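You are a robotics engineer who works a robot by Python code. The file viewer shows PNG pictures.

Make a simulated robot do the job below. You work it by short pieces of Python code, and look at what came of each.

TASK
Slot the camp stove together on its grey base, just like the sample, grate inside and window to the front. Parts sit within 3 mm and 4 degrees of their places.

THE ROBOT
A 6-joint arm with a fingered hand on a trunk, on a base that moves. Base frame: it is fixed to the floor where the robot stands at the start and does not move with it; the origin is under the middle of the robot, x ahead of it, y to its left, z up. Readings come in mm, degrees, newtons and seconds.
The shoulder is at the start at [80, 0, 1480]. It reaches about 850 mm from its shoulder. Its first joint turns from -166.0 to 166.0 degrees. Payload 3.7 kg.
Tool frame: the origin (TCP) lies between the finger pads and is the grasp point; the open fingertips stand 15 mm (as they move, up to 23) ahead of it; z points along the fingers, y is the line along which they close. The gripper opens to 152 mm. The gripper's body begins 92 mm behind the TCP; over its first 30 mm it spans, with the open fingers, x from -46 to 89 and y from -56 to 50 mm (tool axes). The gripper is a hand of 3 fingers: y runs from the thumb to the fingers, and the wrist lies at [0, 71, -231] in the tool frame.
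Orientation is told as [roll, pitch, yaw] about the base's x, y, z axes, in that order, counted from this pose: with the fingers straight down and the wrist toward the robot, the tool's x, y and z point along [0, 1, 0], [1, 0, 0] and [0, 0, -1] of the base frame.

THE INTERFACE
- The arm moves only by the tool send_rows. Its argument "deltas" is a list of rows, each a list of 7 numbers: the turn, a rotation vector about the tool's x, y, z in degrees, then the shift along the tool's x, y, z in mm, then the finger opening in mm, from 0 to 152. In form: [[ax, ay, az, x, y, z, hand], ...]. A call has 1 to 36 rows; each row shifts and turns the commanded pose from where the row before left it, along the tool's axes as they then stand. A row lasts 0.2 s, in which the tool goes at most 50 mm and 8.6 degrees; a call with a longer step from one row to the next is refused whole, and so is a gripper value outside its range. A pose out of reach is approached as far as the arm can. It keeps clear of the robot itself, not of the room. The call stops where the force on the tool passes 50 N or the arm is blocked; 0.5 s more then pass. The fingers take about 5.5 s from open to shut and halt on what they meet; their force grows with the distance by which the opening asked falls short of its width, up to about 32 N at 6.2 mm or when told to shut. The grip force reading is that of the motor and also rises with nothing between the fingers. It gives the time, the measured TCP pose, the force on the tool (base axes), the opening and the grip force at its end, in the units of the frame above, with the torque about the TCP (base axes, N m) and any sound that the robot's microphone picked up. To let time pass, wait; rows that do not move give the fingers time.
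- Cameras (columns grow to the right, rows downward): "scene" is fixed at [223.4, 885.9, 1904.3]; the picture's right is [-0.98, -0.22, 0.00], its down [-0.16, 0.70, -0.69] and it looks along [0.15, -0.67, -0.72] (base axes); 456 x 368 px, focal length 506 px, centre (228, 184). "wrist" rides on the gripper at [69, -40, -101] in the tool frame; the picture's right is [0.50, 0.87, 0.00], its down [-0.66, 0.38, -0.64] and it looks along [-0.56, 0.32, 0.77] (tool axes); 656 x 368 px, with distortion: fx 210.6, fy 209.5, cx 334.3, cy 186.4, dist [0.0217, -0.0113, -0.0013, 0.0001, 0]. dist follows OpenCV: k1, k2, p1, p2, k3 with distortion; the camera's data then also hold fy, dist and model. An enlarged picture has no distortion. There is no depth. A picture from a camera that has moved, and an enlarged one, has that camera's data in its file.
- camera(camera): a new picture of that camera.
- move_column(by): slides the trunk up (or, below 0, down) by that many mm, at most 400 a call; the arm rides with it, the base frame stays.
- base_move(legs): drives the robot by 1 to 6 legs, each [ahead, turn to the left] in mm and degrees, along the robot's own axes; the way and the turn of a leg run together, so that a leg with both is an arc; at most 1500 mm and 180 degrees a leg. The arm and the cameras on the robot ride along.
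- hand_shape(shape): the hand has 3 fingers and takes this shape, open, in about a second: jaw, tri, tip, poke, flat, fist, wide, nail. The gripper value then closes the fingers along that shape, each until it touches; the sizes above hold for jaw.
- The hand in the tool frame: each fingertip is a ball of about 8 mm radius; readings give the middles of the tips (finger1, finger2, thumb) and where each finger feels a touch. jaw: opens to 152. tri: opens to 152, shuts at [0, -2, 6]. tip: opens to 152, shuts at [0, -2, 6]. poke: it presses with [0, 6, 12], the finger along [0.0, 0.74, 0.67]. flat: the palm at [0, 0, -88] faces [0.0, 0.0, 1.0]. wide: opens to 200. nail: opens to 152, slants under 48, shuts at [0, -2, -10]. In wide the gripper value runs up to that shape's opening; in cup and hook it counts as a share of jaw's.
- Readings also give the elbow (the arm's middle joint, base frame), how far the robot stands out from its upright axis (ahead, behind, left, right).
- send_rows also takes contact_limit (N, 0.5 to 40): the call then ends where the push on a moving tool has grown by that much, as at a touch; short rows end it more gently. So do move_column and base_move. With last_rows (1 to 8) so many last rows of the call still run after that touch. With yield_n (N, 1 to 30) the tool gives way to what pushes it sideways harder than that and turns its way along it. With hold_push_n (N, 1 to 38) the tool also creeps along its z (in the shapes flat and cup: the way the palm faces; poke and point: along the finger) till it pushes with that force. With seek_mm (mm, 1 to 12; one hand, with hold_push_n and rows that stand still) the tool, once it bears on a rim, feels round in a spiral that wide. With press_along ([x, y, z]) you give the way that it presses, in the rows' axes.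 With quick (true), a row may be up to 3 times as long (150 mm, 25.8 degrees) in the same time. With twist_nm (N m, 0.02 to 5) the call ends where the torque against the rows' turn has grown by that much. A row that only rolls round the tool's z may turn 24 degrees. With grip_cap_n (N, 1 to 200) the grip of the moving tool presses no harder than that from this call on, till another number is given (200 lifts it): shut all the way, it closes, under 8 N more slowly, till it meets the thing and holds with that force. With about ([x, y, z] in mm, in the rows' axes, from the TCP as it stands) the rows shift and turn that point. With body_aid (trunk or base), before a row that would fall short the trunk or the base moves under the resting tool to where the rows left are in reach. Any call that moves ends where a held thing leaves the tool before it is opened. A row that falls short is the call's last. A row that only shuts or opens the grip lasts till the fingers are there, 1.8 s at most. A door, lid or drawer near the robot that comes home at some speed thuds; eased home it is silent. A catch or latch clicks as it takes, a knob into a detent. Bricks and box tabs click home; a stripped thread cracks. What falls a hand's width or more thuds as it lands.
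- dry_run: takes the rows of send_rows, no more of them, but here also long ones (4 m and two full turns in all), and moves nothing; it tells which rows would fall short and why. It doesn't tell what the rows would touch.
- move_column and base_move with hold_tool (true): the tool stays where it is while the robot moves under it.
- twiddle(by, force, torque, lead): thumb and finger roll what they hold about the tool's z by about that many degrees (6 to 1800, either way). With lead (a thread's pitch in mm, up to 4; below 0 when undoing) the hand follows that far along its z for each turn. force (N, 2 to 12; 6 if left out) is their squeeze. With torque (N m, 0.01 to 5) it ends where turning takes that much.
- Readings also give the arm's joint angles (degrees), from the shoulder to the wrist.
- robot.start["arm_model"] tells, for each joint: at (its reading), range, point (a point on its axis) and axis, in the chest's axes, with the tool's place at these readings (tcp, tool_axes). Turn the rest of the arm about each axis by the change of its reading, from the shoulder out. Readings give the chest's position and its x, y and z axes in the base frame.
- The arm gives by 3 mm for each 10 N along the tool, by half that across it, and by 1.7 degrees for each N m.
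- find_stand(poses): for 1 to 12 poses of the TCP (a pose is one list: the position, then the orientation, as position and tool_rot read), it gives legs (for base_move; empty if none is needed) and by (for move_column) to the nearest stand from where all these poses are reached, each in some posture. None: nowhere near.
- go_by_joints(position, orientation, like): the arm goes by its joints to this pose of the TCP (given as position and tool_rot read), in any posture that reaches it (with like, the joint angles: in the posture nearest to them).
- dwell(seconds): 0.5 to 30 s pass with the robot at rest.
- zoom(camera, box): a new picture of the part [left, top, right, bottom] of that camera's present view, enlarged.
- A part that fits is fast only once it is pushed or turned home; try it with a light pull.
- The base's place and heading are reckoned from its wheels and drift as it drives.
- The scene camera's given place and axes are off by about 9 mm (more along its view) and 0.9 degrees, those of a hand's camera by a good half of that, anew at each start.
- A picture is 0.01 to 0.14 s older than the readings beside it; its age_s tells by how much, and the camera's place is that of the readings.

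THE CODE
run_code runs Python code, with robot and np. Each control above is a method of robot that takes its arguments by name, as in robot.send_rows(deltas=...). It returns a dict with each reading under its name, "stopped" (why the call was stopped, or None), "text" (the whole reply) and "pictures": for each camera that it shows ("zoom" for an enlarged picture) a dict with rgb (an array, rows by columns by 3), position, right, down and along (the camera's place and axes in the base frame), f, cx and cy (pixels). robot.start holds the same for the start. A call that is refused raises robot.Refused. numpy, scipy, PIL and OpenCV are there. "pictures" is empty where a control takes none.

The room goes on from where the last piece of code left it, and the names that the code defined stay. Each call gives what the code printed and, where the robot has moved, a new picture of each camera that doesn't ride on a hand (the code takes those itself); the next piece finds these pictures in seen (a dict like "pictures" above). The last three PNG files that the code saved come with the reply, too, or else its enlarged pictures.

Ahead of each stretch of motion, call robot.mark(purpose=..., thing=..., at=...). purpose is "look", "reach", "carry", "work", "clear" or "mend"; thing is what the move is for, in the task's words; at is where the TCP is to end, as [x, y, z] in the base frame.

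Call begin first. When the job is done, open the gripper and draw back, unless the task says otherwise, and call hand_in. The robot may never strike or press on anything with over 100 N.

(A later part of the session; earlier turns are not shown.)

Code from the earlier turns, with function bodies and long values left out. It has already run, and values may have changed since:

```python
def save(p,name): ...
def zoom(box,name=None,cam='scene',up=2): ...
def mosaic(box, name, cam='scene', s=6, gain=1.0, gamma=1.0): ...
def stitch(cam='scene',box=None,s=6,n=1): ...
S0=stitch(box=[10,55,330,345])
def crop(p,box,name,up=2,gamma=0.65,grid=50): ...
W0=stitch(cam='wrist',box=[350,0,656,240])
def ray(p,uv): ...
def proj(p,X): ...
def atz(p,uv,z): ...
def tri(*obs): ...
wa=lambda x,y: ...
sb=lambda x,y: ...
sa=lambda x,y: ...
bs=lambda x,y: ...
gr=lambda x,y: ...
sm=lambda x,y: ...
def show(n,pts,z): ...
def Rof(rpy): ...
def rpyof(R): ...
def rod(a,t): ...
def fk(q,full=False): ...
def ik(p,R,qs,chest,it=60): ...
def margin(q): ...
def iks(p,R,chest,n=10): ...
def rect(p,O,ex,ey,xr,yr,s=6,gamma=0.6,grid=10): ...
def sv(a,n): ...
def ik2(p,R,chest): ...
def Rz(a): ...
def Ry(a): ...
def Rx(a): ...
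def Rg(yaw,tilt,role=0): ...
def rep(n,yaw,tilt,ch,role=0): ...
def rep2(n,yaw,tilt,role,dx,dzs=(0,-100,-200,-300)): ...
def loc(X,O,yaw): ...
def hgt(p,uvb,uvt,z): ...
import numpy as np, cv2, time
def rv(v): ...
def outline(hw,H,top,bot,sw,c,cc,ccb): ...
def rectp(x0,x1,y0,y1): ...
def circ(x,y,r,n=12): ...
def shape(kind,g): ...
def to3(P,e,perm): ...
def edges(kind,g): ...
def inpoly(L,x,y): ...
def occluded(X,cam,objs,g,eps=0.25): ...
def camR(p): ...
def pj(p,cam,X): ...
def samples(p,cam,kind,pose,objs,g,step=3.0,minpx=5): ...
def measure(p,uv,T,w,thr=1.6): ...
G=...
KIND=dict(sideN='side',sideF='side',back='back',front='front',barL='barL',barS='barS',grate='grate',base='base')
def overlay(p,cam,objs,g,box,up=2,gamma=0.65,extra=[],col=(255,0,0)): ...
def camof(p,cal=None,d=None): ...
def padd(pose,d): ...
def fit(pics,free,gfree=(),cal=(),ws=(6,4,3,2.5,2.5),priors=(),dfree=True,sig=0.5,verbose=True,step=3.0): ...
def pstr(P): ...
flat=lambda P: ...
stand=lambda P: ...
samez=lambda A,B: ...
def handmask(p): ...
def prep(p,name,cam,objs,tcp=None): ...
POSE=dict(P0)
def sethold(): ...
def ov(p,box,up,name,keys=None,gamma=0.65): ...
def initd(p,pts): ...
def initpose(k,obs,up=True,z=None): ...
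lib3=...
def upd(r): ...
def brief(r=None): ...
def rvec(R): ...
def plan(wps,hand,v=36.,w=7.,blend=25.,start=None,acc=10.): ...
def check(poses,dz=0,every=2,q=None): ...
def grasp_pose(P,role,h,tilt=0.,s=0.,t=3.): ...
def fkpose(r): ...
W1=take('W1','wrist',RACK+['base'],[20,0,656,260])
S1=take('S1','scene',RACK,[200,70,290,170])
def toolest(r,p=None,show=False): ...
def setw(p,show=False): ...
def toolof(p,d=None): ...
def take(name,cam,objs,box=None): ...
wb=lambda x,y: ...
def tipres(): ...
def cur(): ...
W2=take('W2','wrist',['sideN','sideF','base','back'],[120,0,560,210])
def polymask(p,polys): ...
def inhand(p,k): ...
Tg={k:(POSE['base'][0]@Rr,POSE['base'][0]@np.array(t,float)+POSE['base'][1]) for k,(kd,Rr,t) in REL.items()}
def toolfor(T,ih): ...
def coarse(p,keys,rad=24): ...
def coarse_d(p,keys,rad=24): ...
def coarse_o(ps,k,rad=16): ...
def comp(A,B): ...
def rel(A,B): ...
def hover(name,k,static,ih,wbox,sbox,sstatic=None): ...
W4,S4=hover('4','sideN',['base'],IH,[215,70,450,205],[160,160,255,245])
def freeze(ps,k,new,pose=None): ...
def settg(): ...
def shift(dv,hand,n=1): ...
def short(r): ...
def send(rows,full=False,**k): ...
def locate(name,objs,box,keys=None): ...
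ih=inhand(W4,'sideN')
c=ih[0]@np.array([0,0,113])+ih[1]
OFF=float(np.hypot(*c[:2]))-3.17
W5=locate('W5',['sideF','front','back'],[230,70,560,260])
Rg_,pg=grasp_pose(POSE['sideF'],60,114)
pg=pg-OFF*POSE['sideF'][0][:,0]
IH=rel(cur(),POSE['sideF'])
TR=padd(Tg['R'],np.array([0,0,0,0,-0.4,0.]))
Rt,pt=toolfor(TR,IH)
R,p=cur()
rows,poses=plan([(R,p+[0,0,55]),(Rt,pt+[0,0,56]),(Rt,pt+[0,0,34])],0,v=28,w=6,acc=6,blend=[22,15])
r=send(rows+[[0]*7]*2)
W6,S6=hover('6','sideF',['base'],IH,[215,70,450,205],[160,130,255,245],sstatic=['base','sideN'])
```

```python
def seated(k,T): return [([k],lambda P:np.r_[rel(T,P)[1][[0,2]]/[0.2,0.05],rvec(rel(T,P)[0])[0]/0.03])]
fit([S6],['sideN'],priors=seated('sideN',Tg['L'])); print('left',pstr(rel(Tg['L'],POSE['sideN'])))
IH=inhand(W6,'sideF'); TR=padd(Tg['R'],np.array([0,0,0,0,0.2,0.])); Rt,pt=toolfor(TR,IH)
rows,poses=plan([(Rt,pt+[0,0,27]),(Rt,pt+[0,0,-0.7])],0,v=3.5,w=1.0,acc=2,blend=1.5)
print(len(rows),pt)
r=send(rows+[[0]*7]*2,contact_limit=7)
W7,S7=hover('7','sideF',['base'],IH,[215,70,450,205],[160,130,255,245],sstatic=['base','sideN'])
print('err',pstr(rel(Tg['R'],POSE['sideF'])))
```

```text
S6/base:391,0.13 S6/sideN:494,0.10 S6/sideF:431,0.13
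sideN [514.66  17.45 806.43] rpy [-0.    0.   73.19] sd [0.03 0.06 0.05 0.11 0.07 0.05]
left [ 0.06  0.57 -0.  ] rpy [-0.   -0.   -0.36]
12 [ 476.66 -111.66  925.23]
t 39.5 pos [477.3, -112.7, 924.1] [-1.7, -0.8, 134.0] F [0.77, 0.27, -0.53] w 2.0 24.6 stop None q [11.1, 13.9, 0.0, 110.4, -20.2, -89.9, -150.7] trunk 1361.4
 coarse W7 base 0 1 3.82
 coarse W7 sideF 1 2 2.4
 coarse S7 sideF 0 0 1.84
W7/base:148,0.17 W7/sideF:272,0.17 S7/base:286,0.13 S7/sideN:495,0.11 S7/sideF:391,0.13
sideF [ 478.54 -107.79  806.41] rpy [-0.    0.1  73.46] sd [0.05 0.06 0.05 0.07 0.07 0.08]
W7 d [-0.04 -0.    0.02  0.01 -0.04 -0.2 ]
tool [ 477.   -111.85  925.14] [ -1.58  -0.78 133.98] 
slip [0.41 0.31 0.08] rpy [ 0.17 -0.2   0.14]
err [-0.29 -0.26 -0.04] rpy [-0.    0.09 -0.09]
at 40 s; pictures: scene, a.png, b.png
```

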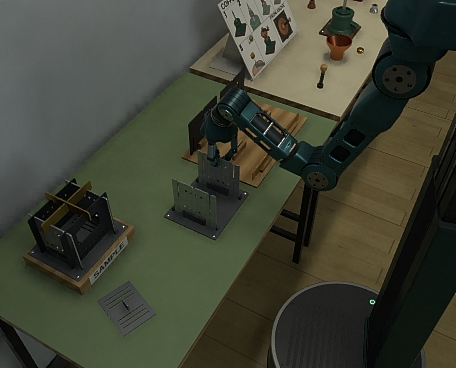

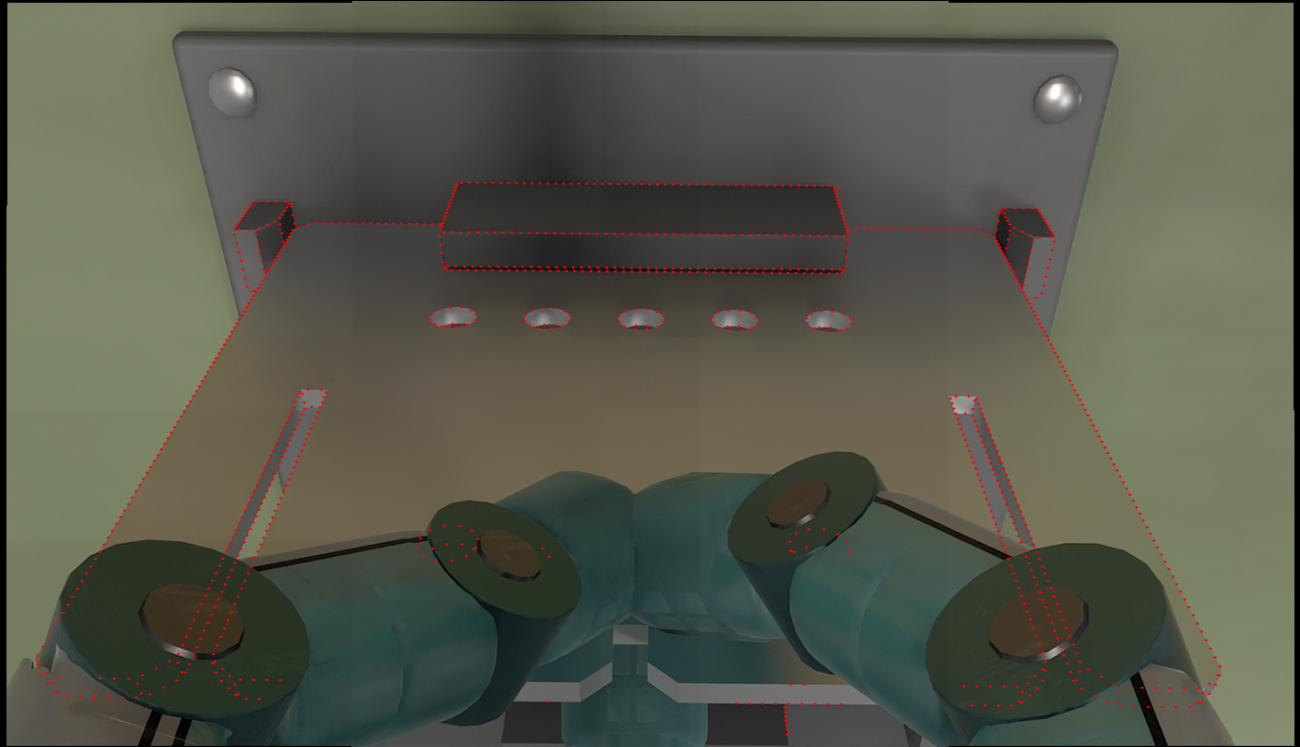

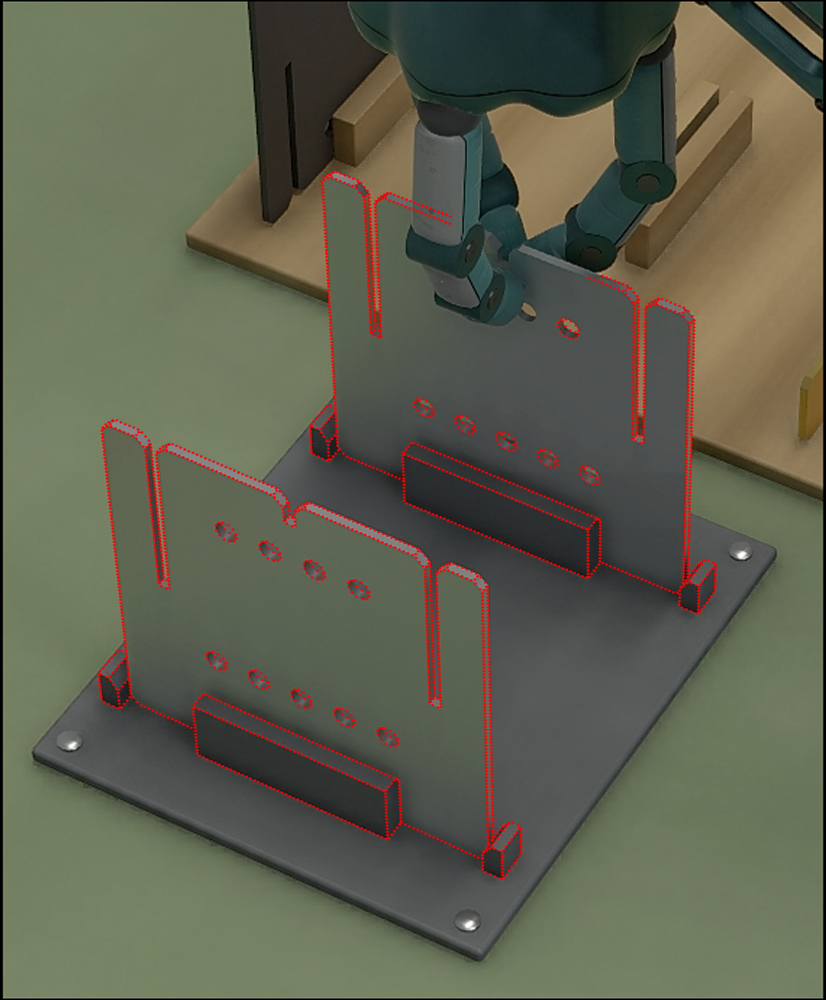

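```python
def knuck(p,Wp,uv,ang,off):
    Rc,tc=camof(p); R,t=toolof(Wp); d=R.T@Rc@np.array([(uv[0]-p['cx'])/p['f'],(uv[1]-p['cy'])/p['f'],1]); o=R.T@(tc-t)
    a=np.radians(ang); e=np.array([np.cos(a),np.sin(a),0]); n=np.array([-np.sin(a),np.cos(a),0]); n*=np.sign(o@n)
    X=o+d*(off-o@n)/(d@n); return np.array([X@e,X[2]])
w7=lambda x,y:(1290+x/.922,420+y/.922); s7=lambda x,y:(960+x/1.449,780+y/1.449)
for off in (9,10,11):
    print(off,'closed thumb',knuck(W7,W7,w7(192,620),270,off),knuck(W7,W7,w7(56,600),270,off),'f1',knuck(W7,W7,w7(1064,624),30,off),knuck(W7,W7,w7(1186,600),30,off),'scene f1',knuck(S7,W7,s7(648,182),30,off),knuck(S7,W7,s7(675,182),30,off))
    print('   open55 thumb',knuck(W1,W1,(600+228/.42,428/.42),270,off),knuck(W1,W1,(600+149/.42,424/.42),270,off),'scene',knuck(S1,W1,(1300+778/3,480+230/3),270,off),knuck(S1,W1,(1300+824/3,480+215/3),270,off))
for dz in (-120,-200,-250,-300):
    Rg_,pg=grasp_pose(POSE['grate'],120,15); Rp,pp=grasp_pose(Tg['GR'],120,15)
    print(dz); check([(cur()[0],cur()[1]+[0,0,50]),(Rg_,pg+[0,0,150]),(Rg_,pg+[0,0,45]),(Rg_,pg),(Rp,pp+[0,0,125]),(Rp,pp)],dz,1)
```

```text
9 closed thumb [ 42.41 -40.41] [ 51.13 -43.62] f1 [ 43.59 -41.51] [ 51.77 -43.88] scene f1 [ 41.91 -40.63] [ 50.4  -40.65]
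   open55 thumb [ 62.6  -45.89] [ 70.24 -50.38] scene [ 62.1  -46.43] [ 71.03 -46.19]
10 closed thumb [ 42.36 -41.47] [ 50.95 -44.62] f1 [ 43.61 -42.6 ] [ 51.65 -44.93] scene f1 [ 41.86 -41.49] [ 50.34 -41.51]
   open55 thumb [ 62.24 -46.86] [ 69.77 -51.28] scene [ 61.4  -47.31] [ 70.32 -47.06]
11 closed thumb [ 42.31 -42.52] [ 50.77 -45.63] f1 [ 43.62 -43.69] [ 51.54 -45.99] scene f1 [ 41.81 -42.35] [ 50.28 -42.37]
   open55 thumb [ 61.88 -47.83] [ 69.29 -52.19] scene [ 60.7  -48.19] [ 69.61 -47.94]
-120
0 [ 477. -112.  975.] [ -2.  -1. 134.] [  11.   34.  124.  -24. -121. -164.] err 0.0 margin -5.9
1 [607. 324. 974.] [  0.   0. 173.] [ -36.   62.   56.  -26.  -87. -143.] err 0.0 margin 27.8
2 [607. 324. 869.] [  0.   0. 173.] [ -36.   56.   47.  -28.  -73. -135.] err 0.0 margin 36.7
3 [607. 324. 824.] [  0.   0. 173.] [ -36.   56.   37.  -29.  -64. -130.] err 0.0 margin 34.7
4 [500. -46. 979.] [  0.   0. 104.] [  -3.   39.  111.  -53. -127. -142.] err 0.0 margin -12.5
5 [500. -46. 854.] [  0.   0. 104.] [  -3.   25.  104.  -43. -113. -124.] err 0.0 margin 2.0
-200
0 [ 477. -112.  975.] [ -2.  -1. 134.] [  11.   47.  123.  -28. -132. -170.] err 0.0 margin -17.4
1 [607. 324. 974.] [  0.   0. 173.] [ -36.   70.   56.  -26.  -94. -146.] err 0.0 margin 20.7
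2 [607. 324. 869.] [  0.   0. 173.] [ -36.   60.   55.  -26.  -84. -141.] err 0.0 margin 30.6
3 [607. 324. 824.] [  0.   0. 173.] [ -36.   57.   51.  -27.  -78. -138.] err 0.0 margin 33.8
4 [500. -46. 979.] [  0.   0. 104.] [  -3.   51.  111.  -61. -134. -154.] err 0.0 margin -18.6
5 [500. -46. 854.] [  0.   0. 104.] [  -3.   34.  109.  -49. -123. -135.] err 0.0 margin -7.9
-250
0 [ 477. -112.  975.] [ -2.  -1. 134.] [  11.   56.  121.  -31. -138. -175.] err 0.0 margin -22.9
1 [607. 324. 974.] [  0.   0. 173.] [ -36.   77.   53.  -26.  -97. -147.] err 0.0 margin 17.9
2 [607. 324. 869.] [  0.   0. 173.] [ -36.   64.   57.  -26.  -90. -144.] err 0.0 margin 25.2
3 [607. 324. 824.] [  0.   0. 173.] [ -36.   60.   55.  -26.  -85. -141.] err 0.0 margin 30.0
4 [500. -46. 979.] [  0.   0. 104.] [  -3.   59.  108.  -65. -136. -161.] err 0.0 margin -21.0
5 [500. -46. 854.] [  0.   0. 104.] [  -3.   40.  111.  -53. -128. -143.] err 0.0 margin -12.9
-300
0 [ 477. -112.  975.] [ -2.  -1. 134.] [  11.   64.  117.  -34. -142. -179.] err 0.0 margin -26.8
1 [607. 324. 974.] [  0.   0. 173.] [ -36.   84.   46.  -27.  -98. -148.] err 0.0 margin 16.8
2 [607. 324. 869.] [  0.   0. 173.] [ -36.   70.   56.  -26.  -94. -146.] err 0.0 margin 21.0
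3 [607. 324. 824.] [  0.   0. 173.] [ -36.   65.   57.  -26.  -90. -144.] err 0.0 margin 24.8
4 [500. -46. 979.] [  0.   0. 104.] [  -3.   66.  104.  -69. -138. -166.] err 0.0 margin -22.5
5 [500. -46. 854.] [  0.   0. 104.] [  -3.   47.  111.  -58. -132. -151.] err 0.0 margin -17.0
at 40 s; pictures: none, as the robot has not moved
```

```python
for dz in (60,0,-40,-70):
    print(dz); check([(cur()[0],cur()[1]+[0,0,50]),(Rg_,pg+[0,0,150]),(Rg_,pg+[0,0,45]),(Rg_,pg),(Rp,pp+[0,0,125]),(Rp,pp)],dz,1)
Rb,pb=grasp_pose(POSE['back'],120,114); Rbp,pbp=grasp_pose(Tg['B'],120,114)
for dz in (120,60,20,0):
    print('back',dz); check([(Rb,pb+[0,0,45]),(Rb,pb),(Rb,pb+[0,0,145]),(Rbp,pbp+[0,0,145]),(Rbp,pbp)],dz,1)
```

```text
60
0 [ 477. -112.  975.] [ -2.  -1. 134.] [  11.   13.  109.  -20.  -88. -150.] err 0.0 margin 21.9
1 [607. 324. 974.] [  0.   0. 173.] [ -36.   59.   23.  -32.  -55. -124.] err 0.0 margin 21.2
2 [607. 324. 869.] [  0.   0. 173.] [ -36.   50.   23.  -29.  -46. -124.] err 52.4 margin 21.2
3 [607. 324. 824.] [  0.   0. 173.] [ -36.   47.   23.  -26.  -42. -126.] err 81.3 margin 21.2
4 [500. -46. 979.] [  0.   0. 104.] [  -3.   21.   97.  -41. -105. -116.] err 0.0 margin 9.8
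5 [500. -46. 854.] [  0.   0. 104.] [  -3.   18.   74.  -39.  -85. -100.] err 0.0 margin 29.7
0
0 [ 477. -112.  975.] [ -2.  -1. 134.] [  11.   18.  116.  -20.  -99. -154.] err 0.0 margin 15.6
1 [607. 324. 974.] [  0.   0. 173.] [ -36.   55.   44.  -28.  -70. -134.] err 0.0 margin 38.1
2 [607. 324. 869.] [  0.   0. 173.] [ -36.   63.    4.  -38.  -42. -115.] err 19.9 margin 1.9
3 [607. 324. 824.] [  0.   0. 173.] [ -36.   60.    4.  -37.  -38. -115.] err 43.5 margin 1.9
4 [500. -46. 979.] [  0.   0. 104.] [ -3. 101. -77. -72. -42. -37.] err 0.0 margin -79.0
5 [500. -46. 854.] [  0.   0. 104.] [ -3.  81. -60. -75. -41. -33.] err 0.0 margin -61.9
-40
0 [ 477. -112.  975.] [ -2.  -1. 134.] [  11.   23.  120.  -21. -107. -157.] err 0.0 margin 8.1
1 [607. 324. 974.] [  0.   0. 173.] [ -36.   57.   50.  -27.  -77. -137.] err 0.0 margin 34.6
2 [607. 324. 869.] [  0.   0. 173.] [ -36.   61.   17.  -34.  -52. -122.] err 0.0 margin 15.3
3 [607. 324. 824.] [  0.   0. 173.] [ -36.   57.   17.  -33.  -48. -121.] err 26.0 margin 15.3
4 [500. -46. 979.] [  0.   0. 104.] [  -3.   30.  107.  -46. -119. -130.] err 0.0 margin -3.8
5 [500. -46. 854.] [  0.   0. 104.] [  -3.   20.   94.  -40. -101. -113.] err 0.0 margin 13.5
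-70
0 [ 477. -112.  975.] [ -2.  -1. 134.] [  11.   27.  122.  -22. -112. -160.] err 0.0 margin 2.7
1 [607. 324. 974.] [  0.   0. 173.] [ -36.   58.   53.  -27.  -81. -140.] err 0.0 margin 32.4
2 [607. 324. 869.] [  0.   0. 173.] [ -36.   56.   35.  -30.  -63. -130.] err 0.0 margin 33.1
3 [607. 324. 824.] [  0.   0. 173.] [ -36.   60.   16.  -34.  -51. -121.] err 8.4 margin 14.5
4 [500. -46. 979.] [  0.   0. 104.] [  -3.   33.  109.  -48. -122. -135.] err 0.0 margin -7.3
5 [500. -46. 854.] [  0.   0. 104.] [  -3.   22.   98.  -41. -106. -117.] err 0.0 margin 9.0
back 120
0 [ 578. -309.  973.] [ -0.   0. 104.] [  27.   53.   22.  -38.  -53. -113.] err 0.0 margin 19.7
1 [ 578. -309.  928.] [ -0.   0. 104.] [  27.   50.   22.  -36.  -49. -113.] err 27.2 margin 19.7
2 [ 578. -309. 1073.] [ -0.   0. 104.] [  27.   48.   56.  -30.  -77. -130.] err 0.0 margin 38.0
3 [ 548.  -60. 1071.] [  0.   0. 104.] [  -1.   31.   88.  -40. -104. -118.] err 0.0 margin 10.6
4 [548. -60. 926.] [  0.   0. 104.] [ -1.  28.  62. -39. -81. -99.] err 0.0 margin 33.6
back 60
0 [ 578. -309.  973.] [ -0.   0. 104.] [  27.   47.   48.  -32.  -70. -126.] err 0.0 margin 45.2
1 [ 578. -309.  928.] [ -0.   0. 104.] [  27.   50.   33.  -35.  -59. -118.] err 0.0 margin 30.5
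2 [ 578. -309. 1073.] [ -0.   0. 104.] [  27.   50.   64.  -29.  -86. -135.] err 0.0 margin 29.0
3 [ 548.  -60. 1071.] [  0.   0. 104.] [  -1.   35.   94.  -43. -112. -125.] err 0.0 margin 2.9
4 [548. -60. 926.] [  0.   0. 104.] [  -1.   27.   75.  -39.  -92. -108.] err 0.0 margin 23.3
back 20
0 [ 578. -309.  973.] [ -0.   0. 104.] [  27.   48.   56.  -30.  -77. -130.] err 0.0 margin 38.0
1 [ 578. -309.  928.] [ -0.   0. 104.] [  27.   47.   47.  -32.  -69. -125.] err 0.0 margin 44.5
2 [ 578. -309. 1073.] [ -0.   0. 104.] [  27.   53.   67.  -29.  -91. -138.] err 0.0 margin 23.8
3 [ 548.  -60. 1071.] [  0.   0. 104.] [  -1.   39.   96.  -45. -117. -130.] err 0.0 margin -1.8
4 [548. -60. 926.] [  0.   0. 104.] [  -1.   28.   82.  -39.  -98. -113.] err 0.0 margin 17.1
back 0
0 [ 578. -309.  973.] [ -0.   0. 104.] [  27.   48.   59.  -30.  -80. -132.] err 0.0 margin 34.8
1 [ 578. -309.  928.] [ -0.   0. 104.] [  27.   47.   51.  -31.  -73. -128.] err 0.0 margin 42.4
2 [ 578. -309. 1073.] [ -0.   0. 104.] [  27.   55.   68.  -29.  -94. -140.] err 0.0 margin 21.5
3 [ 548.  -60. 1071.] [  0.   0. 104.] [  -1.   41.   97.  -46. -119. -133.] err 0.0 margin -3.9
4 [548. -60. 926.] [  0.   0. 104.] [  -1.   29.   85.  -40. -101. -115.] err 0.0 margin 14.2
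at 40 s; pictures: none, as the robot has not moved
```

```python
lib3=lib3.replace("mid=np.array([(tips[:,0].max()+tips[:,0].min())/2,","mid=np.array([1.33*(tips[:,0].max()+tips[:,0].min())/2,")
exec(lib3[lib3.index('def grasp_pose'):])
R,p=cur()
robot.mark(purpose='clear',thing='second side plate',at=(p+[0,0,55]).round(1).tolist())
Rg_,pg=grasp_pose(POSE['grate'],120,14.5)
rows,poses=plan([(R,p+[0,0,60]),(Rg_,pg+[0,0,160])],40,v=40,w=8,acc=9,blend=22)
check(poses,every=3)
r=send([[0,0,0,0,0,0,40]])
robot.mark(purpose='reach',thing='grate',at=pg.round(1).tolist())
r=send(rows)
r=upd(robot.move_column(by=-122)); short(r)
w=robot.camera(camera='wrist')['pictures']['wrist']
crop(w,[0,0,656,368],'a',1.6,gamma=0.8)
```

```text
0 [ 477. -112.  931.] [ -2.  -1. 134.] [  11.   14.  111.  -20.  -91. -151.] err 0.0 margin 20.8
3 [484. -87. 985.] [ -2.  -1. 136.] [   7.   20.  117.  -22. -101. -154.] err 0.0 margin 13.6
6 [518.  25. 985.] [ -1.  -0. 146.] [  -9.   23.  110.  -25. -100. -149.] err 0.0 margin 14.7
9 [552. 138. 984.] [ -1.  -0. 156.] [ -22.   31.   95.  -27.  -95. -144.] err 0.0 margin 19.7
12 [586. 250. 984.] [ -0.  -0. 166.] [ -31.   43.   72.  -27.  -85. -139.] err 0.0 margin 30.1
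15 [606. 319. 984.] [ -0.  -0. 172.] [ -36.   55.   48.  -28.  -73. -135.] err 0.0 margin 36.8
16 [608. 325. 984.] [  0.   0. 173.] [ -36.   56.   45.  -28.  -72. -135.] err 0.0 margin 37.4
t 41.3 pos [477.0, -112.2, 924.0] [-1.7, -0.8, 134.0] F [-0.1, -0.18, -0.17] w 41.8 0.1 stop None q [11.1, 13.8, 0.0, 110.2, -20.2, -89.6, -150.6] trunk 1361.4
t 45.3 pos [606.4, 325.9, 984.0] [-0.2, -0.1, 172.8] F [0.2, 0.5, 0.7] w 41.5 0.1 stop None q [-36.1, 55.5, 0.0, 46.1, -27.4, -72.2, -135.0] trunk 1361.4
t 47.3 pos [605.3, 324.6, 864.5] [-0.3, 0.1, 172.7] F [0.8, 0.9, 0.0] w 41.5 0.2 stop None q [-36.1, 55.6, 0.0, 46.5, -27.3, -72.6, -135.2] trunk 1237.9
at 47 s; pictures: scene, a.png
```

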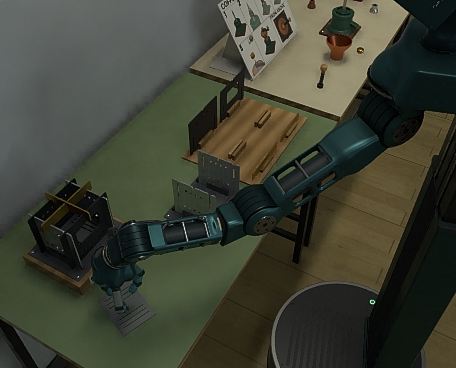

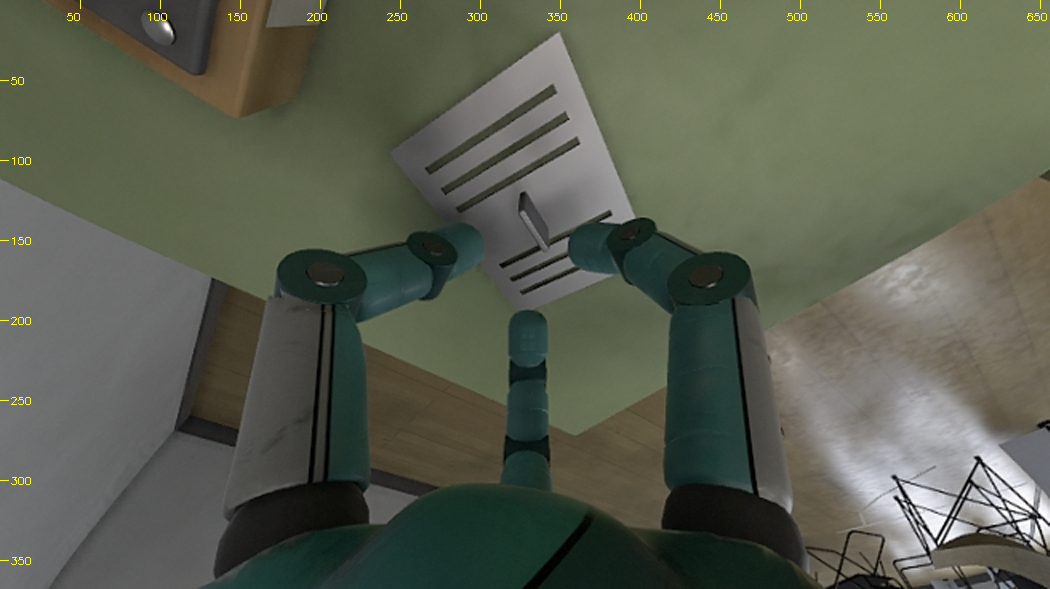

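```python
W8=locate('W8',['grate'],[235,10,410,200])
Rg_,pg=grasp_pose(POSE['grate'],120,14.5); print(pg)
assert np.linalg.norm((cur()[1]-pg)[:2])<5
rows,poses=plan([(Rg_,pg+[0,0,20]),(Rg_,pg)],32,v=12,acc=5,blend=6)
check(poses,every=3)
r=send(rows,contact_limit=6)
if not r['stopped']:
    r=send([[0,0,0,0,0,0,0]]*2,full=True)
zoom([200,30,470,250],'a',cam='wrist'); zoom([85,255,170,345],'b')
```

```text
coarse W8 grate 24 -6 2.42
W8/grate:403,0.26
W8 d [-0.01 -0.05 -0.01  2.78  1.89  0.57]
tool [608.21 327.34 864.53] [ -0.36   0.07 172.73]
[607.96 324.7  823.92]
0 [608. 327. 862.] [ -0.   0. 173.] [ -36.   56.   44.  -28.  -71. -134.] err 0.0 margin 37.6
3 [608. 325. 834.] [  0.   0. 173.] [ -36.   56.   38.  -29.  -66. -131.] err 0.0 margin 36.3
5 [608. 325. 824.] [  0.   0. 173.] [ -36.   57.   35.  -29.  -64. -130.] err 0.0 margin 33.5
t 49.6 pos [604.8, 323.2, 821.5] [0.3, -0.1, 172.8] F [0.1, -0.5, -0.5] w 33.9 0.0 stop None q [-36.1, 55.2, 0.0, 38.1, -29.3, -65.1, -130.9] trunk 1237.8
t: 52.1
position: [605.3, 323.2, 821.8]
tool_rot: [0.3, -0.1, 172.8]
ft_force: [0.3, -0.1, 0.0]
mean force: [0.02, 0.2, 0.09]
ft_torque: [-0.01, 0.01, -0.01]
gripper_width: 10.6
finger_force: 24.6
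fingertips: [[10.0, 6.0, 4.3], [-4.0, 2.7, 4.6], [0.2, -7.1, 2.6]]
touch: [[6.3, 4.6, 5.2], [-1.0, 1.7, 5.2], -]
joint angles: [-36.1, 55.2, 0.0, 38.2, -29.3, -65.2, -131.0]
joints allow a turn about the tool's z of: [10.0, -30.0]
trunk travel left (down, up): [-598.0, 242.0]
robot x, y, heading: [2.5, -0.4, -0.1]
chest position: [-0.7, 0.5, 1237.8]
at 52 s; pictures: scene, a.png, b.png
```

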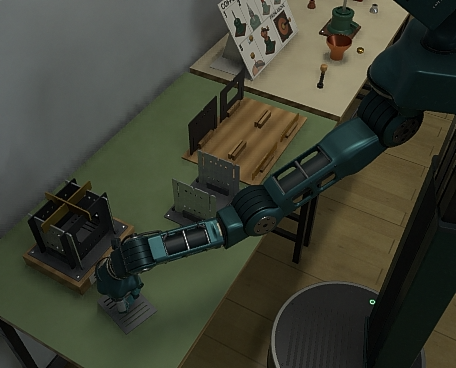

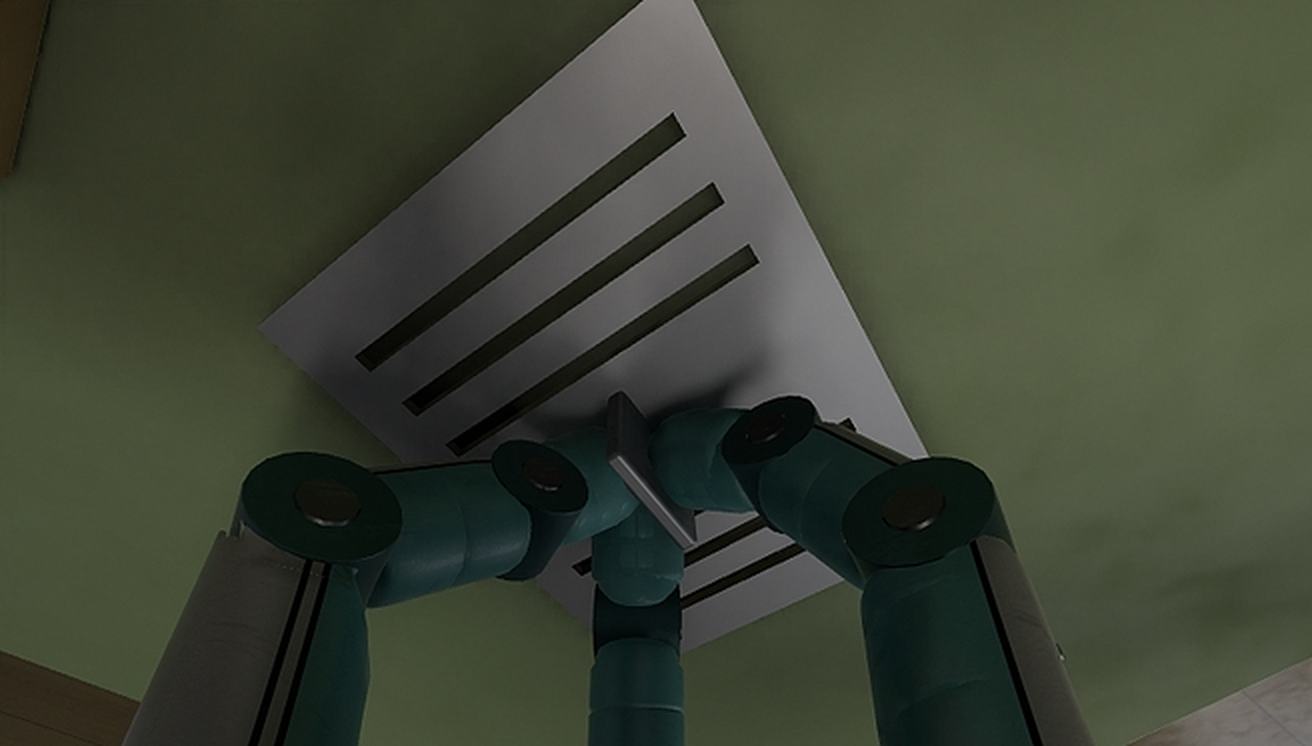

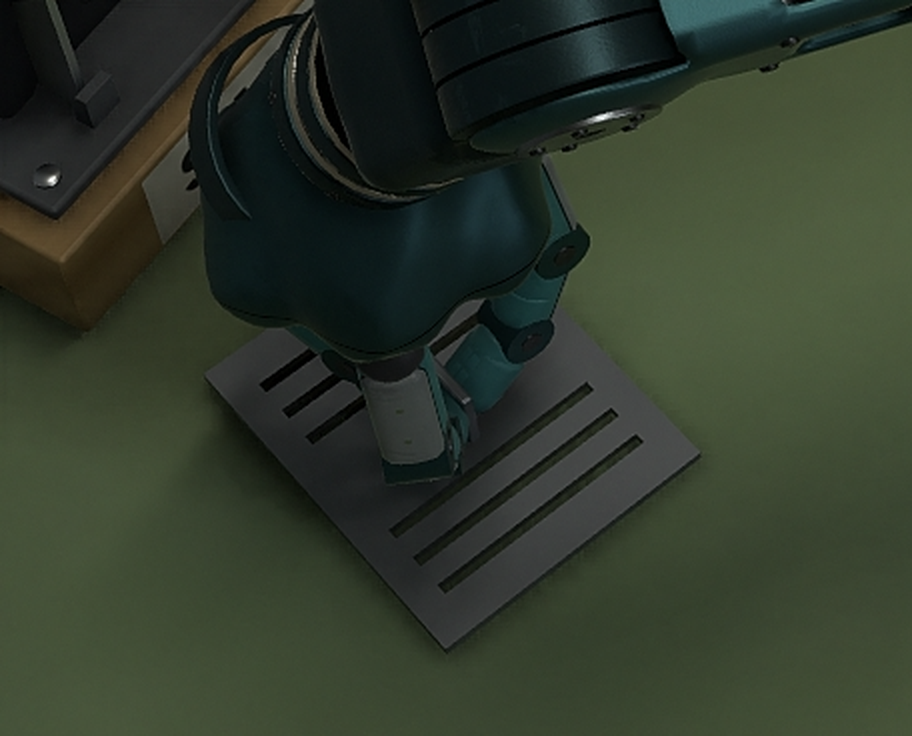

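```python
IH=rel((Rg_,pg),POSE['grate']); Rt,pt=toolfor(Tg['GR'],IH)
robot.mark(purpose='carry',thing='grate',at=pt.round(1).tolist())
r=upd(robot.move_column(by=170)); brief(r)
freeze([S0,W8],'grate','grate0')
W9=take('W9','wrist',['grate'],[235,10,420,235]); S9=take('S9','scene',['grate','base','sideN','sideF'],[60,140,260,310])
POSE['grate']=comp(toolof(W9),IH)
ov(W9,np.array([235,10,420,235])*6,0.75,'a'); ov(S9,np.array([60,140,260,310])*6,1,'b')
```

```text
t: 54.6
position: [607.1, 322.5, 990.9]
tool_rot: [0.3, -0.1, 172.8]
ft_force: [0.4, 0.2, -1.2]
ft_torque: [0.0, 0.0, -0.02]
gripper_width: 10.6
finger_force: 24.8
fingertips: [[10.0, 6.0, 4.3], [-5.4, 3.5, 4.4], [0.2, -7.1, 2.6]]
touch: [[6.1, 4.5, 5.6], [-1.0, 1.7, 5.1], -]
joint angles: [-36.1, 54.9, 0.0, 38.6, -29.2, -65.3, -131.1]
trunk travel left (down, up): [-768.0, 72.0]
robot x, y, heading: [2.5, -0.4, -0.1]
chest position: [1.2, -0.2, 1407.6]
at 55 s; pictures: scene, a.png, b.png
```

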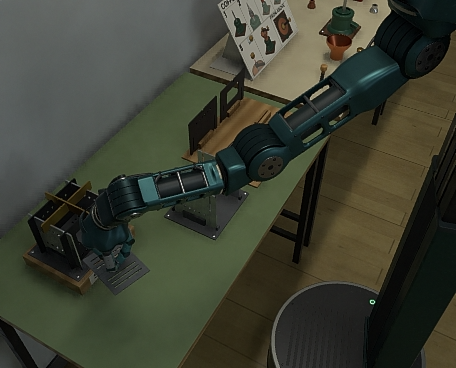

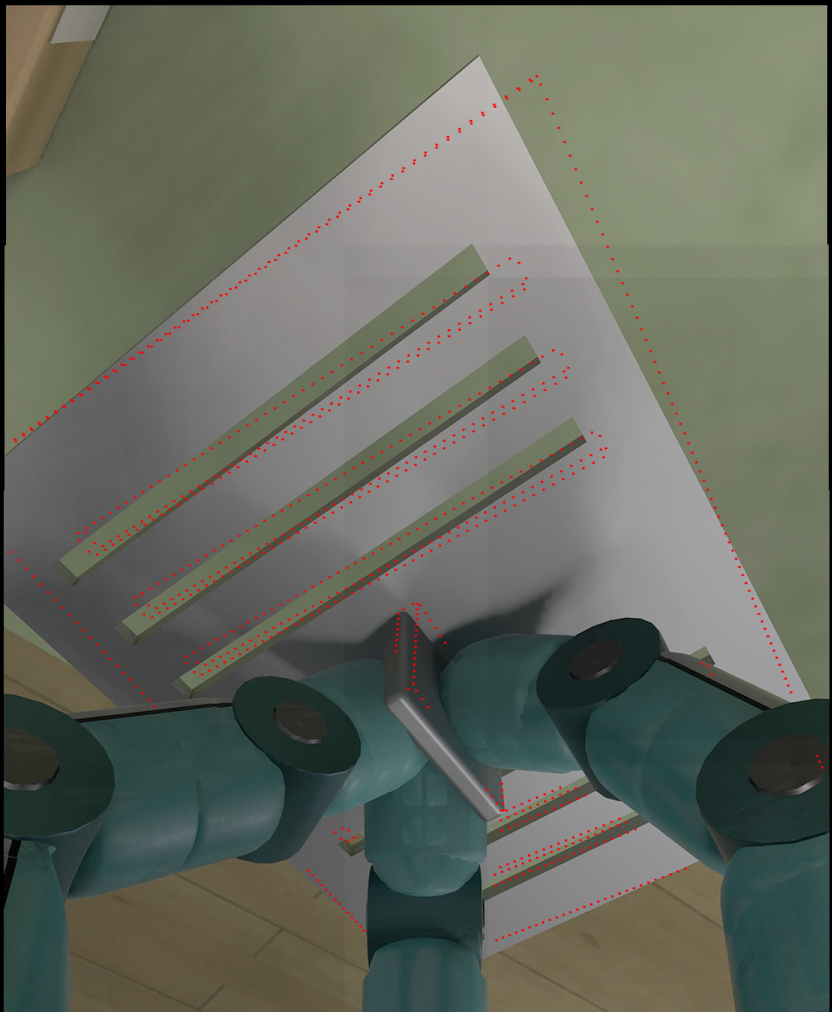

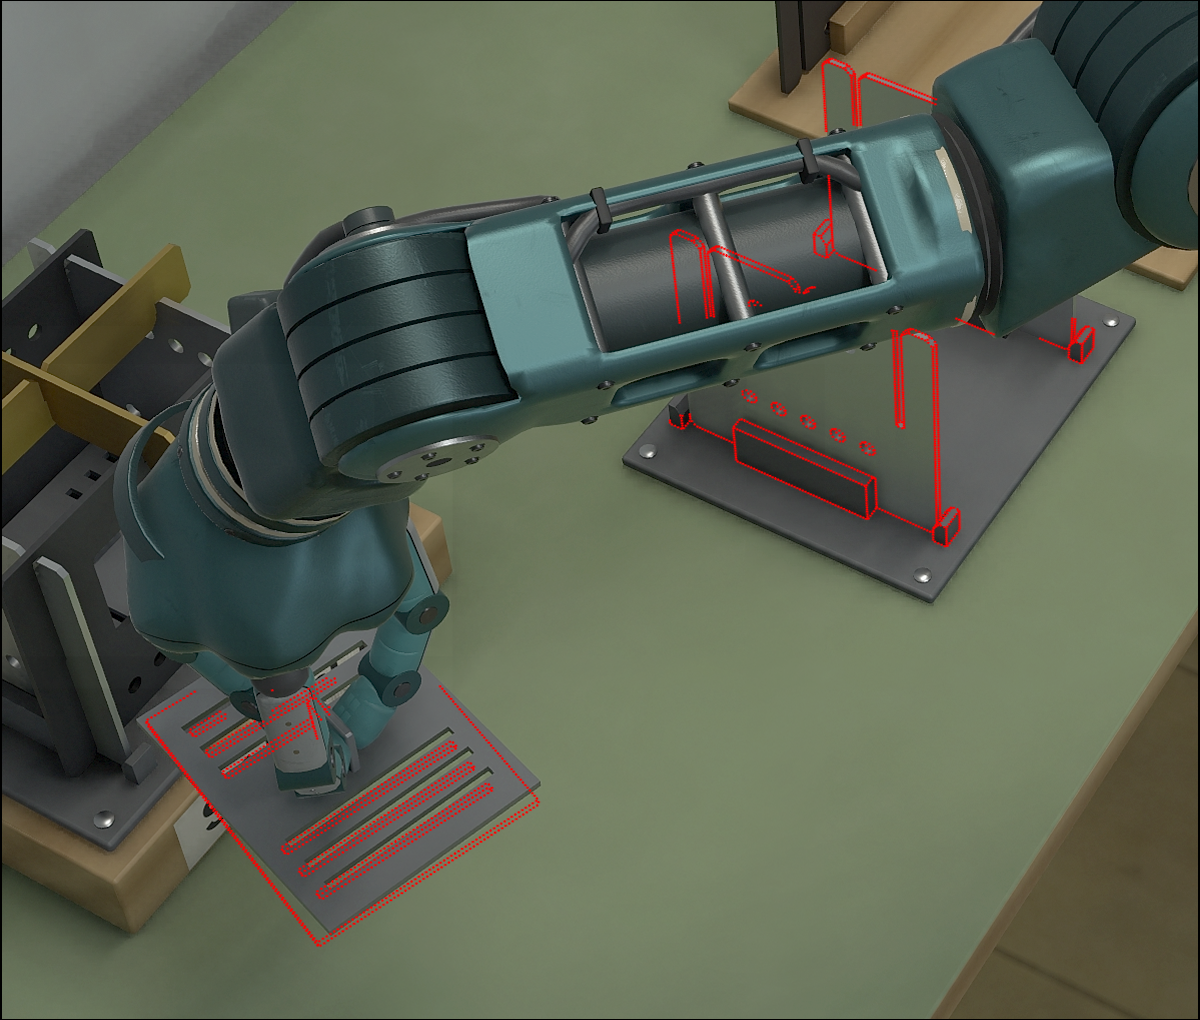

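```python
w9=lambda x,y:(1410+x/.75,60+y/.75)
def nearest(p,k,uv):
    A,_=edges(KIND[k],G); A=A[A[:,2]>=0]; q=pj(p,camof(p),A@POSE[k][0].T+POSE[k][1])[0]; return A[np.linalg.norm(q-uv,axis=1).argmin()]
obs=[(W9,nearest(W9,'grate',w9(*a)),w9(*b)) for a,b in [((538,75),(479,57)),((517,255),(472,244)),((527,287),(489,274)),((74,538),(54,565)),((608,452),(586,441)),((483,945),(480,960)),((196,678),(190,697))]]
print([o[1] for o in obs]); initpose('grate',obs,up=False)
fit([W9],['grate'],ws=(8,6,4,3,2.5),dfree=False)
IH=inhand(W9,'grate'); Rt,pt=toolfor(Tg['GR'],IH); print(pstr(IH),rpyof(Rt),pt)
R,p=cur()
rows,poses=plan([(Rt,pt+[0,0,140]),(Rt,pt+[0,0,118])],0,v=28,w=6,acc=6,blend=15)
q=check(poses,every=3); check([(Rt,pt)],q=q)
ov(W9,np.array([235,10,420,235])*6,0.75,'a')
```

```text
[array([-46., -61.,   0.]), array([-35.98, -46.93,   0.  ]), array([-35.98, -43.07,   0.  ]), array([ 35.98, -46.93,   0.  ]), array([-35.98, -19.07,   0.  ]), array([35.98, 46.93,  0.  ]), array([ 35.98, -19.07,   0.  ])]
grate [603.53 316.65 977.59] rpy [ 4.65  0.41 59.07] [-10.21  -6.34  -1.41  -5.42   1.06  -4.79  18.67  11.28  11.83  -1.07 -43.33  -5.16  17.17  16.62]
W9/grate:293,1.43
grate [605.27 317.74 976.66] rpy [ 3.87 -1.8  56.68] sd [0.23 0.23 0.05 0.03 0.03 0.14]
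[ 4.34  0.4  14.34] rpy [-176.05    2.04 -153.9 ] [ 3.57  2.65 99.66] [501.89 -43.98 847.49]
0 [605. 318. 991.] [  0.  -0. 172.] [ -36.   54.   40.  -29.  -66. -131.] err 0.0 margin 38.3
3 [592. 273. 991.] [  1.   0. 163.] [ -34.   46.   56.  -31.  -77. -130.] err 0.0 margin 37.7
6 [570. 196. 990.] [  2.   0. 147.] [ -29.   38.   73.  -36.  -90. -126.] err 0.0 margin 24.9
9 [548. 118. 989.] [  3.   1. 132.] [ -23.   32.   84.  -40.  -99. -122.] err 0.0 margin 15.6
12 [526.  40. 988.] [  3.   2. 116.] [ -15.   28.   91.  -43. -106. -120.] err 0.0 margin 8.8
15 [505. -32. 988.] [  4.   3. 102.] [  -7.   26.   94.  -46. -111. -117.] err 0.0 margin 4.4
18 [502. -44. 965.] [  4.   3. 100.] [  -5.   24.   91.  -46. -108. -114.] err 0.0 margin 6.8
0 [502. -44. 847.] [  4.   3. 100.] [ -5.  22.  69. -43. -90. -96.] err 0.0 margin 24.5
at 55 s; pictures: a.png
```

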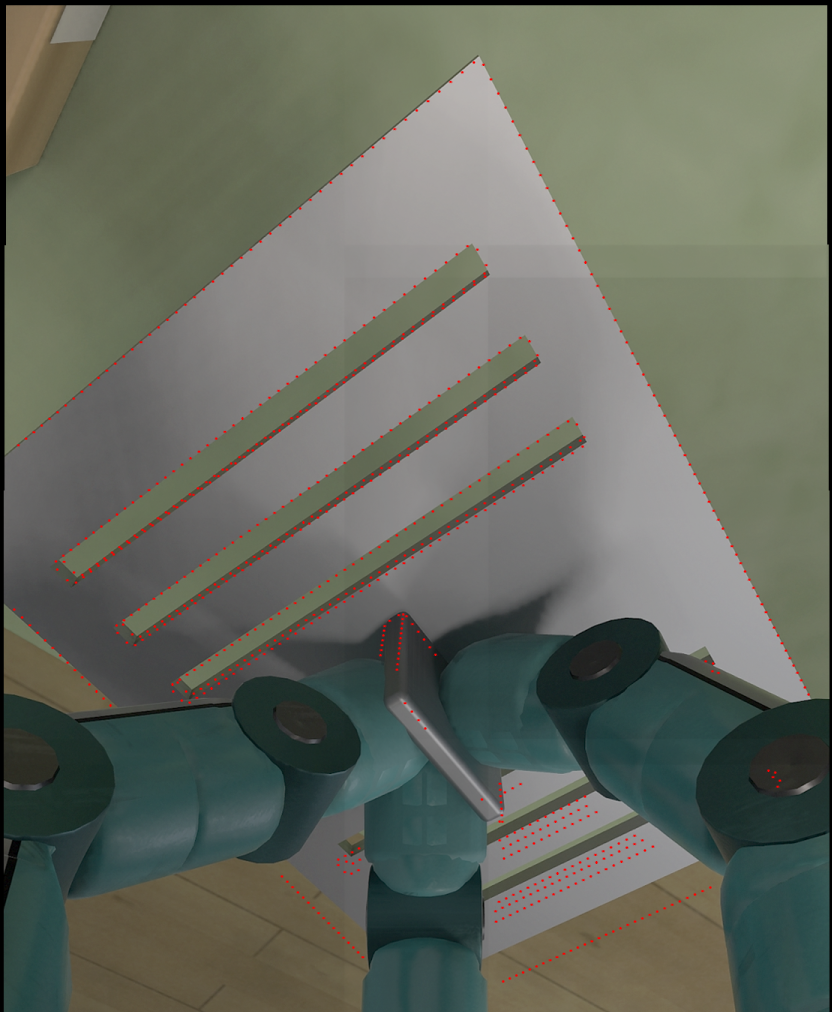

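```python
s9=lambda x,y:(360+x,840+y)
obs2=[o for i,o in enumerate(obs) if i!=5]+[(W9,(36,23,0),w9(350,857)),(W9,(-36,19,0),w9(707,647))]
initpose('grate',obs2,up=False)
fit([W9],['grate'],ws=(5,4,3,2.5),dfree=False)
IH=inhand(W9,'grate'); Rt,pt=toolfor(Tg['GR'],IH); print(pstr(IH),rpyof(Rt),pt)
R,p=cur()
rows,poses=plan([(Rt,pt+[0,0,138]),(Rt,pt+[0,0,118])],0,v=28,w=6,acc=6,blend=15)
q=check(poses,every=3); check([(Rt,pt)],q=q)
ov(W9,np.array([235,10,420,235])*6,0.75,'a')
```

```text
grate [605.18 317.84 973.84] rpy [-0.02 -0.48 56.9 ] [-0.68  0.41 -0.1  -0.77  0.82 -0.04 -0.65 -1.28  0.71  0.5  -0.32  1.11  2.06 -0.25 -1.5   0.38]
W9/grate:388,0.25
grate [605.28 317.75 974.17] rpy [-1.   -0.85 56.84] sd [0.06 0.11 0.03 0.03 0.02 0.07]
[ 4.32  0.38 16.84] rpy [ 179.09    1.09 -154.07] [ 0.58 -1.29 99.48] [501.34 -45.12 850.22]
0 [605. 318. 991.] [  0.  -0. 172.] [ -36.   54.   40.  -29.  -66. -131.] err 0.0 margin 38.4
3 [592. 273. 991.] [  0.  -0. 163.] [ -34.   46.   57.  -31.  -77. -130.] err 0.0 margin 37.8
6 [570. 196. 990.] [  0.  -1. 148.] [ -28.   37.   75.  -34.  -90. -126.] err 0.0 margin 25.0
9 [548. 118. 989.] [  0.  -1. 132.] [ -22.   31.   86.  -37.  -99. -122.] err 0.0 margin 15.8
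12 [526.  41. 989.] [  0.  -1. 117.] [ -14.   27.   94.  -40. -106. -119.] err 0.0 margin 9.0
15 [505. -31. 988.] [  1.  -1. 102.] [  -5.   24.   98.  -42. -110. -117.] err 0.0 margin 4.6
18 [501. -45. 968.] [ 1. -1. 99.] [  -3.   23.   95.  -41. -108. -114.] err 0.0 margin 6.8
0 [501. -45. 850.] [ 1. -1. 99.] [ -3.  20.  74. -38. -89. -98.] err 0.0 margin 25.5
at 55 s; pictures: a.png
```

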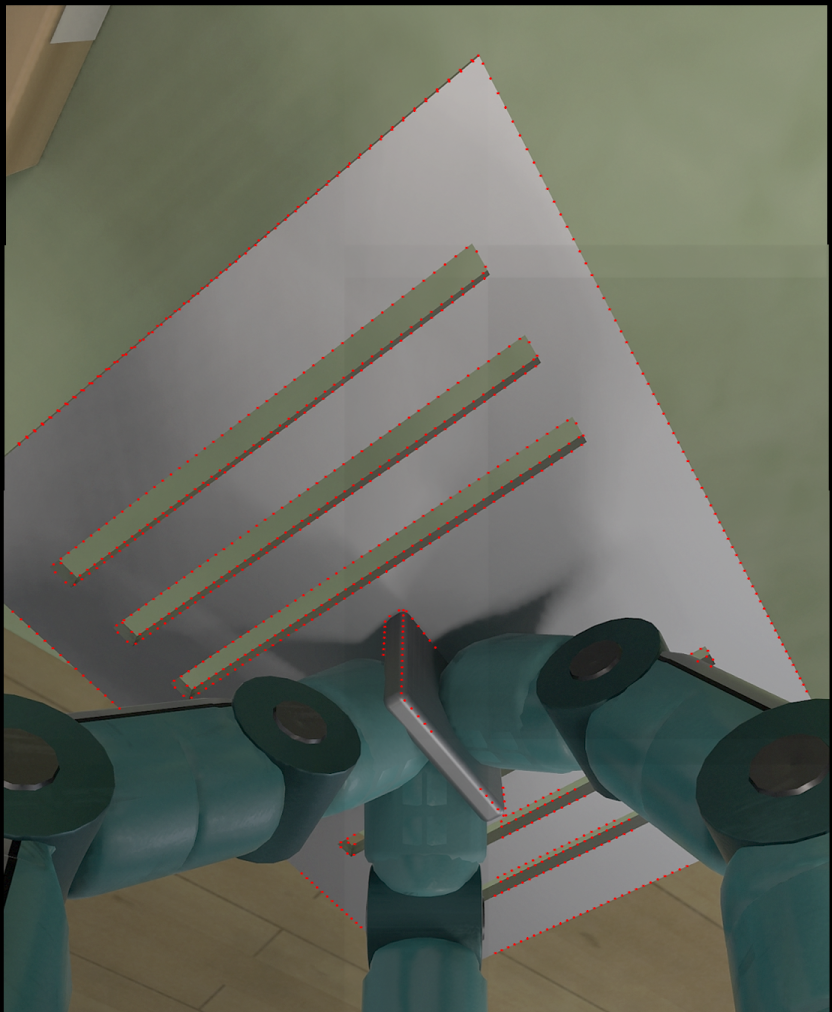

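```python
robot.mark(purpose='carry',thing='grate',at=pt.round(1).tolist())
r=send(rows+[[0]*7]*2)
W10,S10=hover('10','grate',['base','sideN','sideF'],IH,[170,0,500,235],[160,130,255,245])
fit([W10,S10],['sideN','sideF','grate'],priors=seated('sideN',Tg['L'])+seated('sideF',Tg['R']))
for k,t in (('sideN','L'),('sideF','R'),('grate','GR')): print(k,pstr(rel(Tg[t],POSE[k])))
```

```text
t 58.9 pos [499.0, -43.8, 968.6] [0.8, -1.5, 99.1] F [0.0, 0.06, -1.28] w 10.6 25.1 stop None q [-2.9, 23.0, 0.0, 95.3, -40.9, -108.7, -113.6] trunk 1407.6
 coarse W10 base -2 7 3.02
 coarse W10 sideN -4 4 3.24
 coarse W10 sideF -1 8 4.47
 coarse W10 grate 0 0 3.5
 coarse S10 grate 1 0 1.88
W10/base:150,0.33 W10/sideN:108,0.25 W10/sideF:351,0.78 W10/grate:384,0.25 S10/base:236,0.15 S10/sideN:495,0.10 S10/sideF:236,0.61 S10/grate:409,0.14
grate [494.07 -43.56 951.68] rpy [  0.04   0.27 -16.77] sd [0.05 0.07 0.03 0.05 0.02 0.06]
W10 d [-0.05  0.07  0.03 -0.81 -0.18  0.22]
tool [498.72 -43.6  968.38] [ 0.9  -1.47 99.2 ] 
slip [-0.   -0.02  0.05] rpy [ 0.03 -0.09 -0.04]
W10/base:158,0.28 W10/sideN:108,0.16 W10/sideF:375,0.28 W10/grate:384,0.26 S10/base:232,0.15 S10/sideN:495,0.11 S10/sideF:237,0.25 S10/grate:409,0.11
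sideN [514.66  17.44 806.44] rpy [-0.    0.   73.19] sd [0.03 0.05 0.05 0.09 0.06 0.04]
sideF [ 478.3  -106.97  806.47] rpy [ 0.01 -0.3  73.47] sd [0.03 0.03 0.03 0.04 0.07 0.05]
grate [494.03 -43.67 951.56] rpy [  0.06   0.28 -16.77] sd [0.05 0.07 0.03 0.06 0.06 0.08]
W10 d [-0.02  0.05  0.03 -0.86 -0.3   0.1 ]
sideN [0.05 0.57 0.  ] rpy [ 0.    0.   -0.36]
sideF [0.44 0.21 0.03] rpy [ 0.01 -0.3  -0.08]
grate [ -3.05   0.59 118.12] rpy [ 0.06  0.28 -0.32]
at 59 s; pictures: scene, a.png, b.png
```

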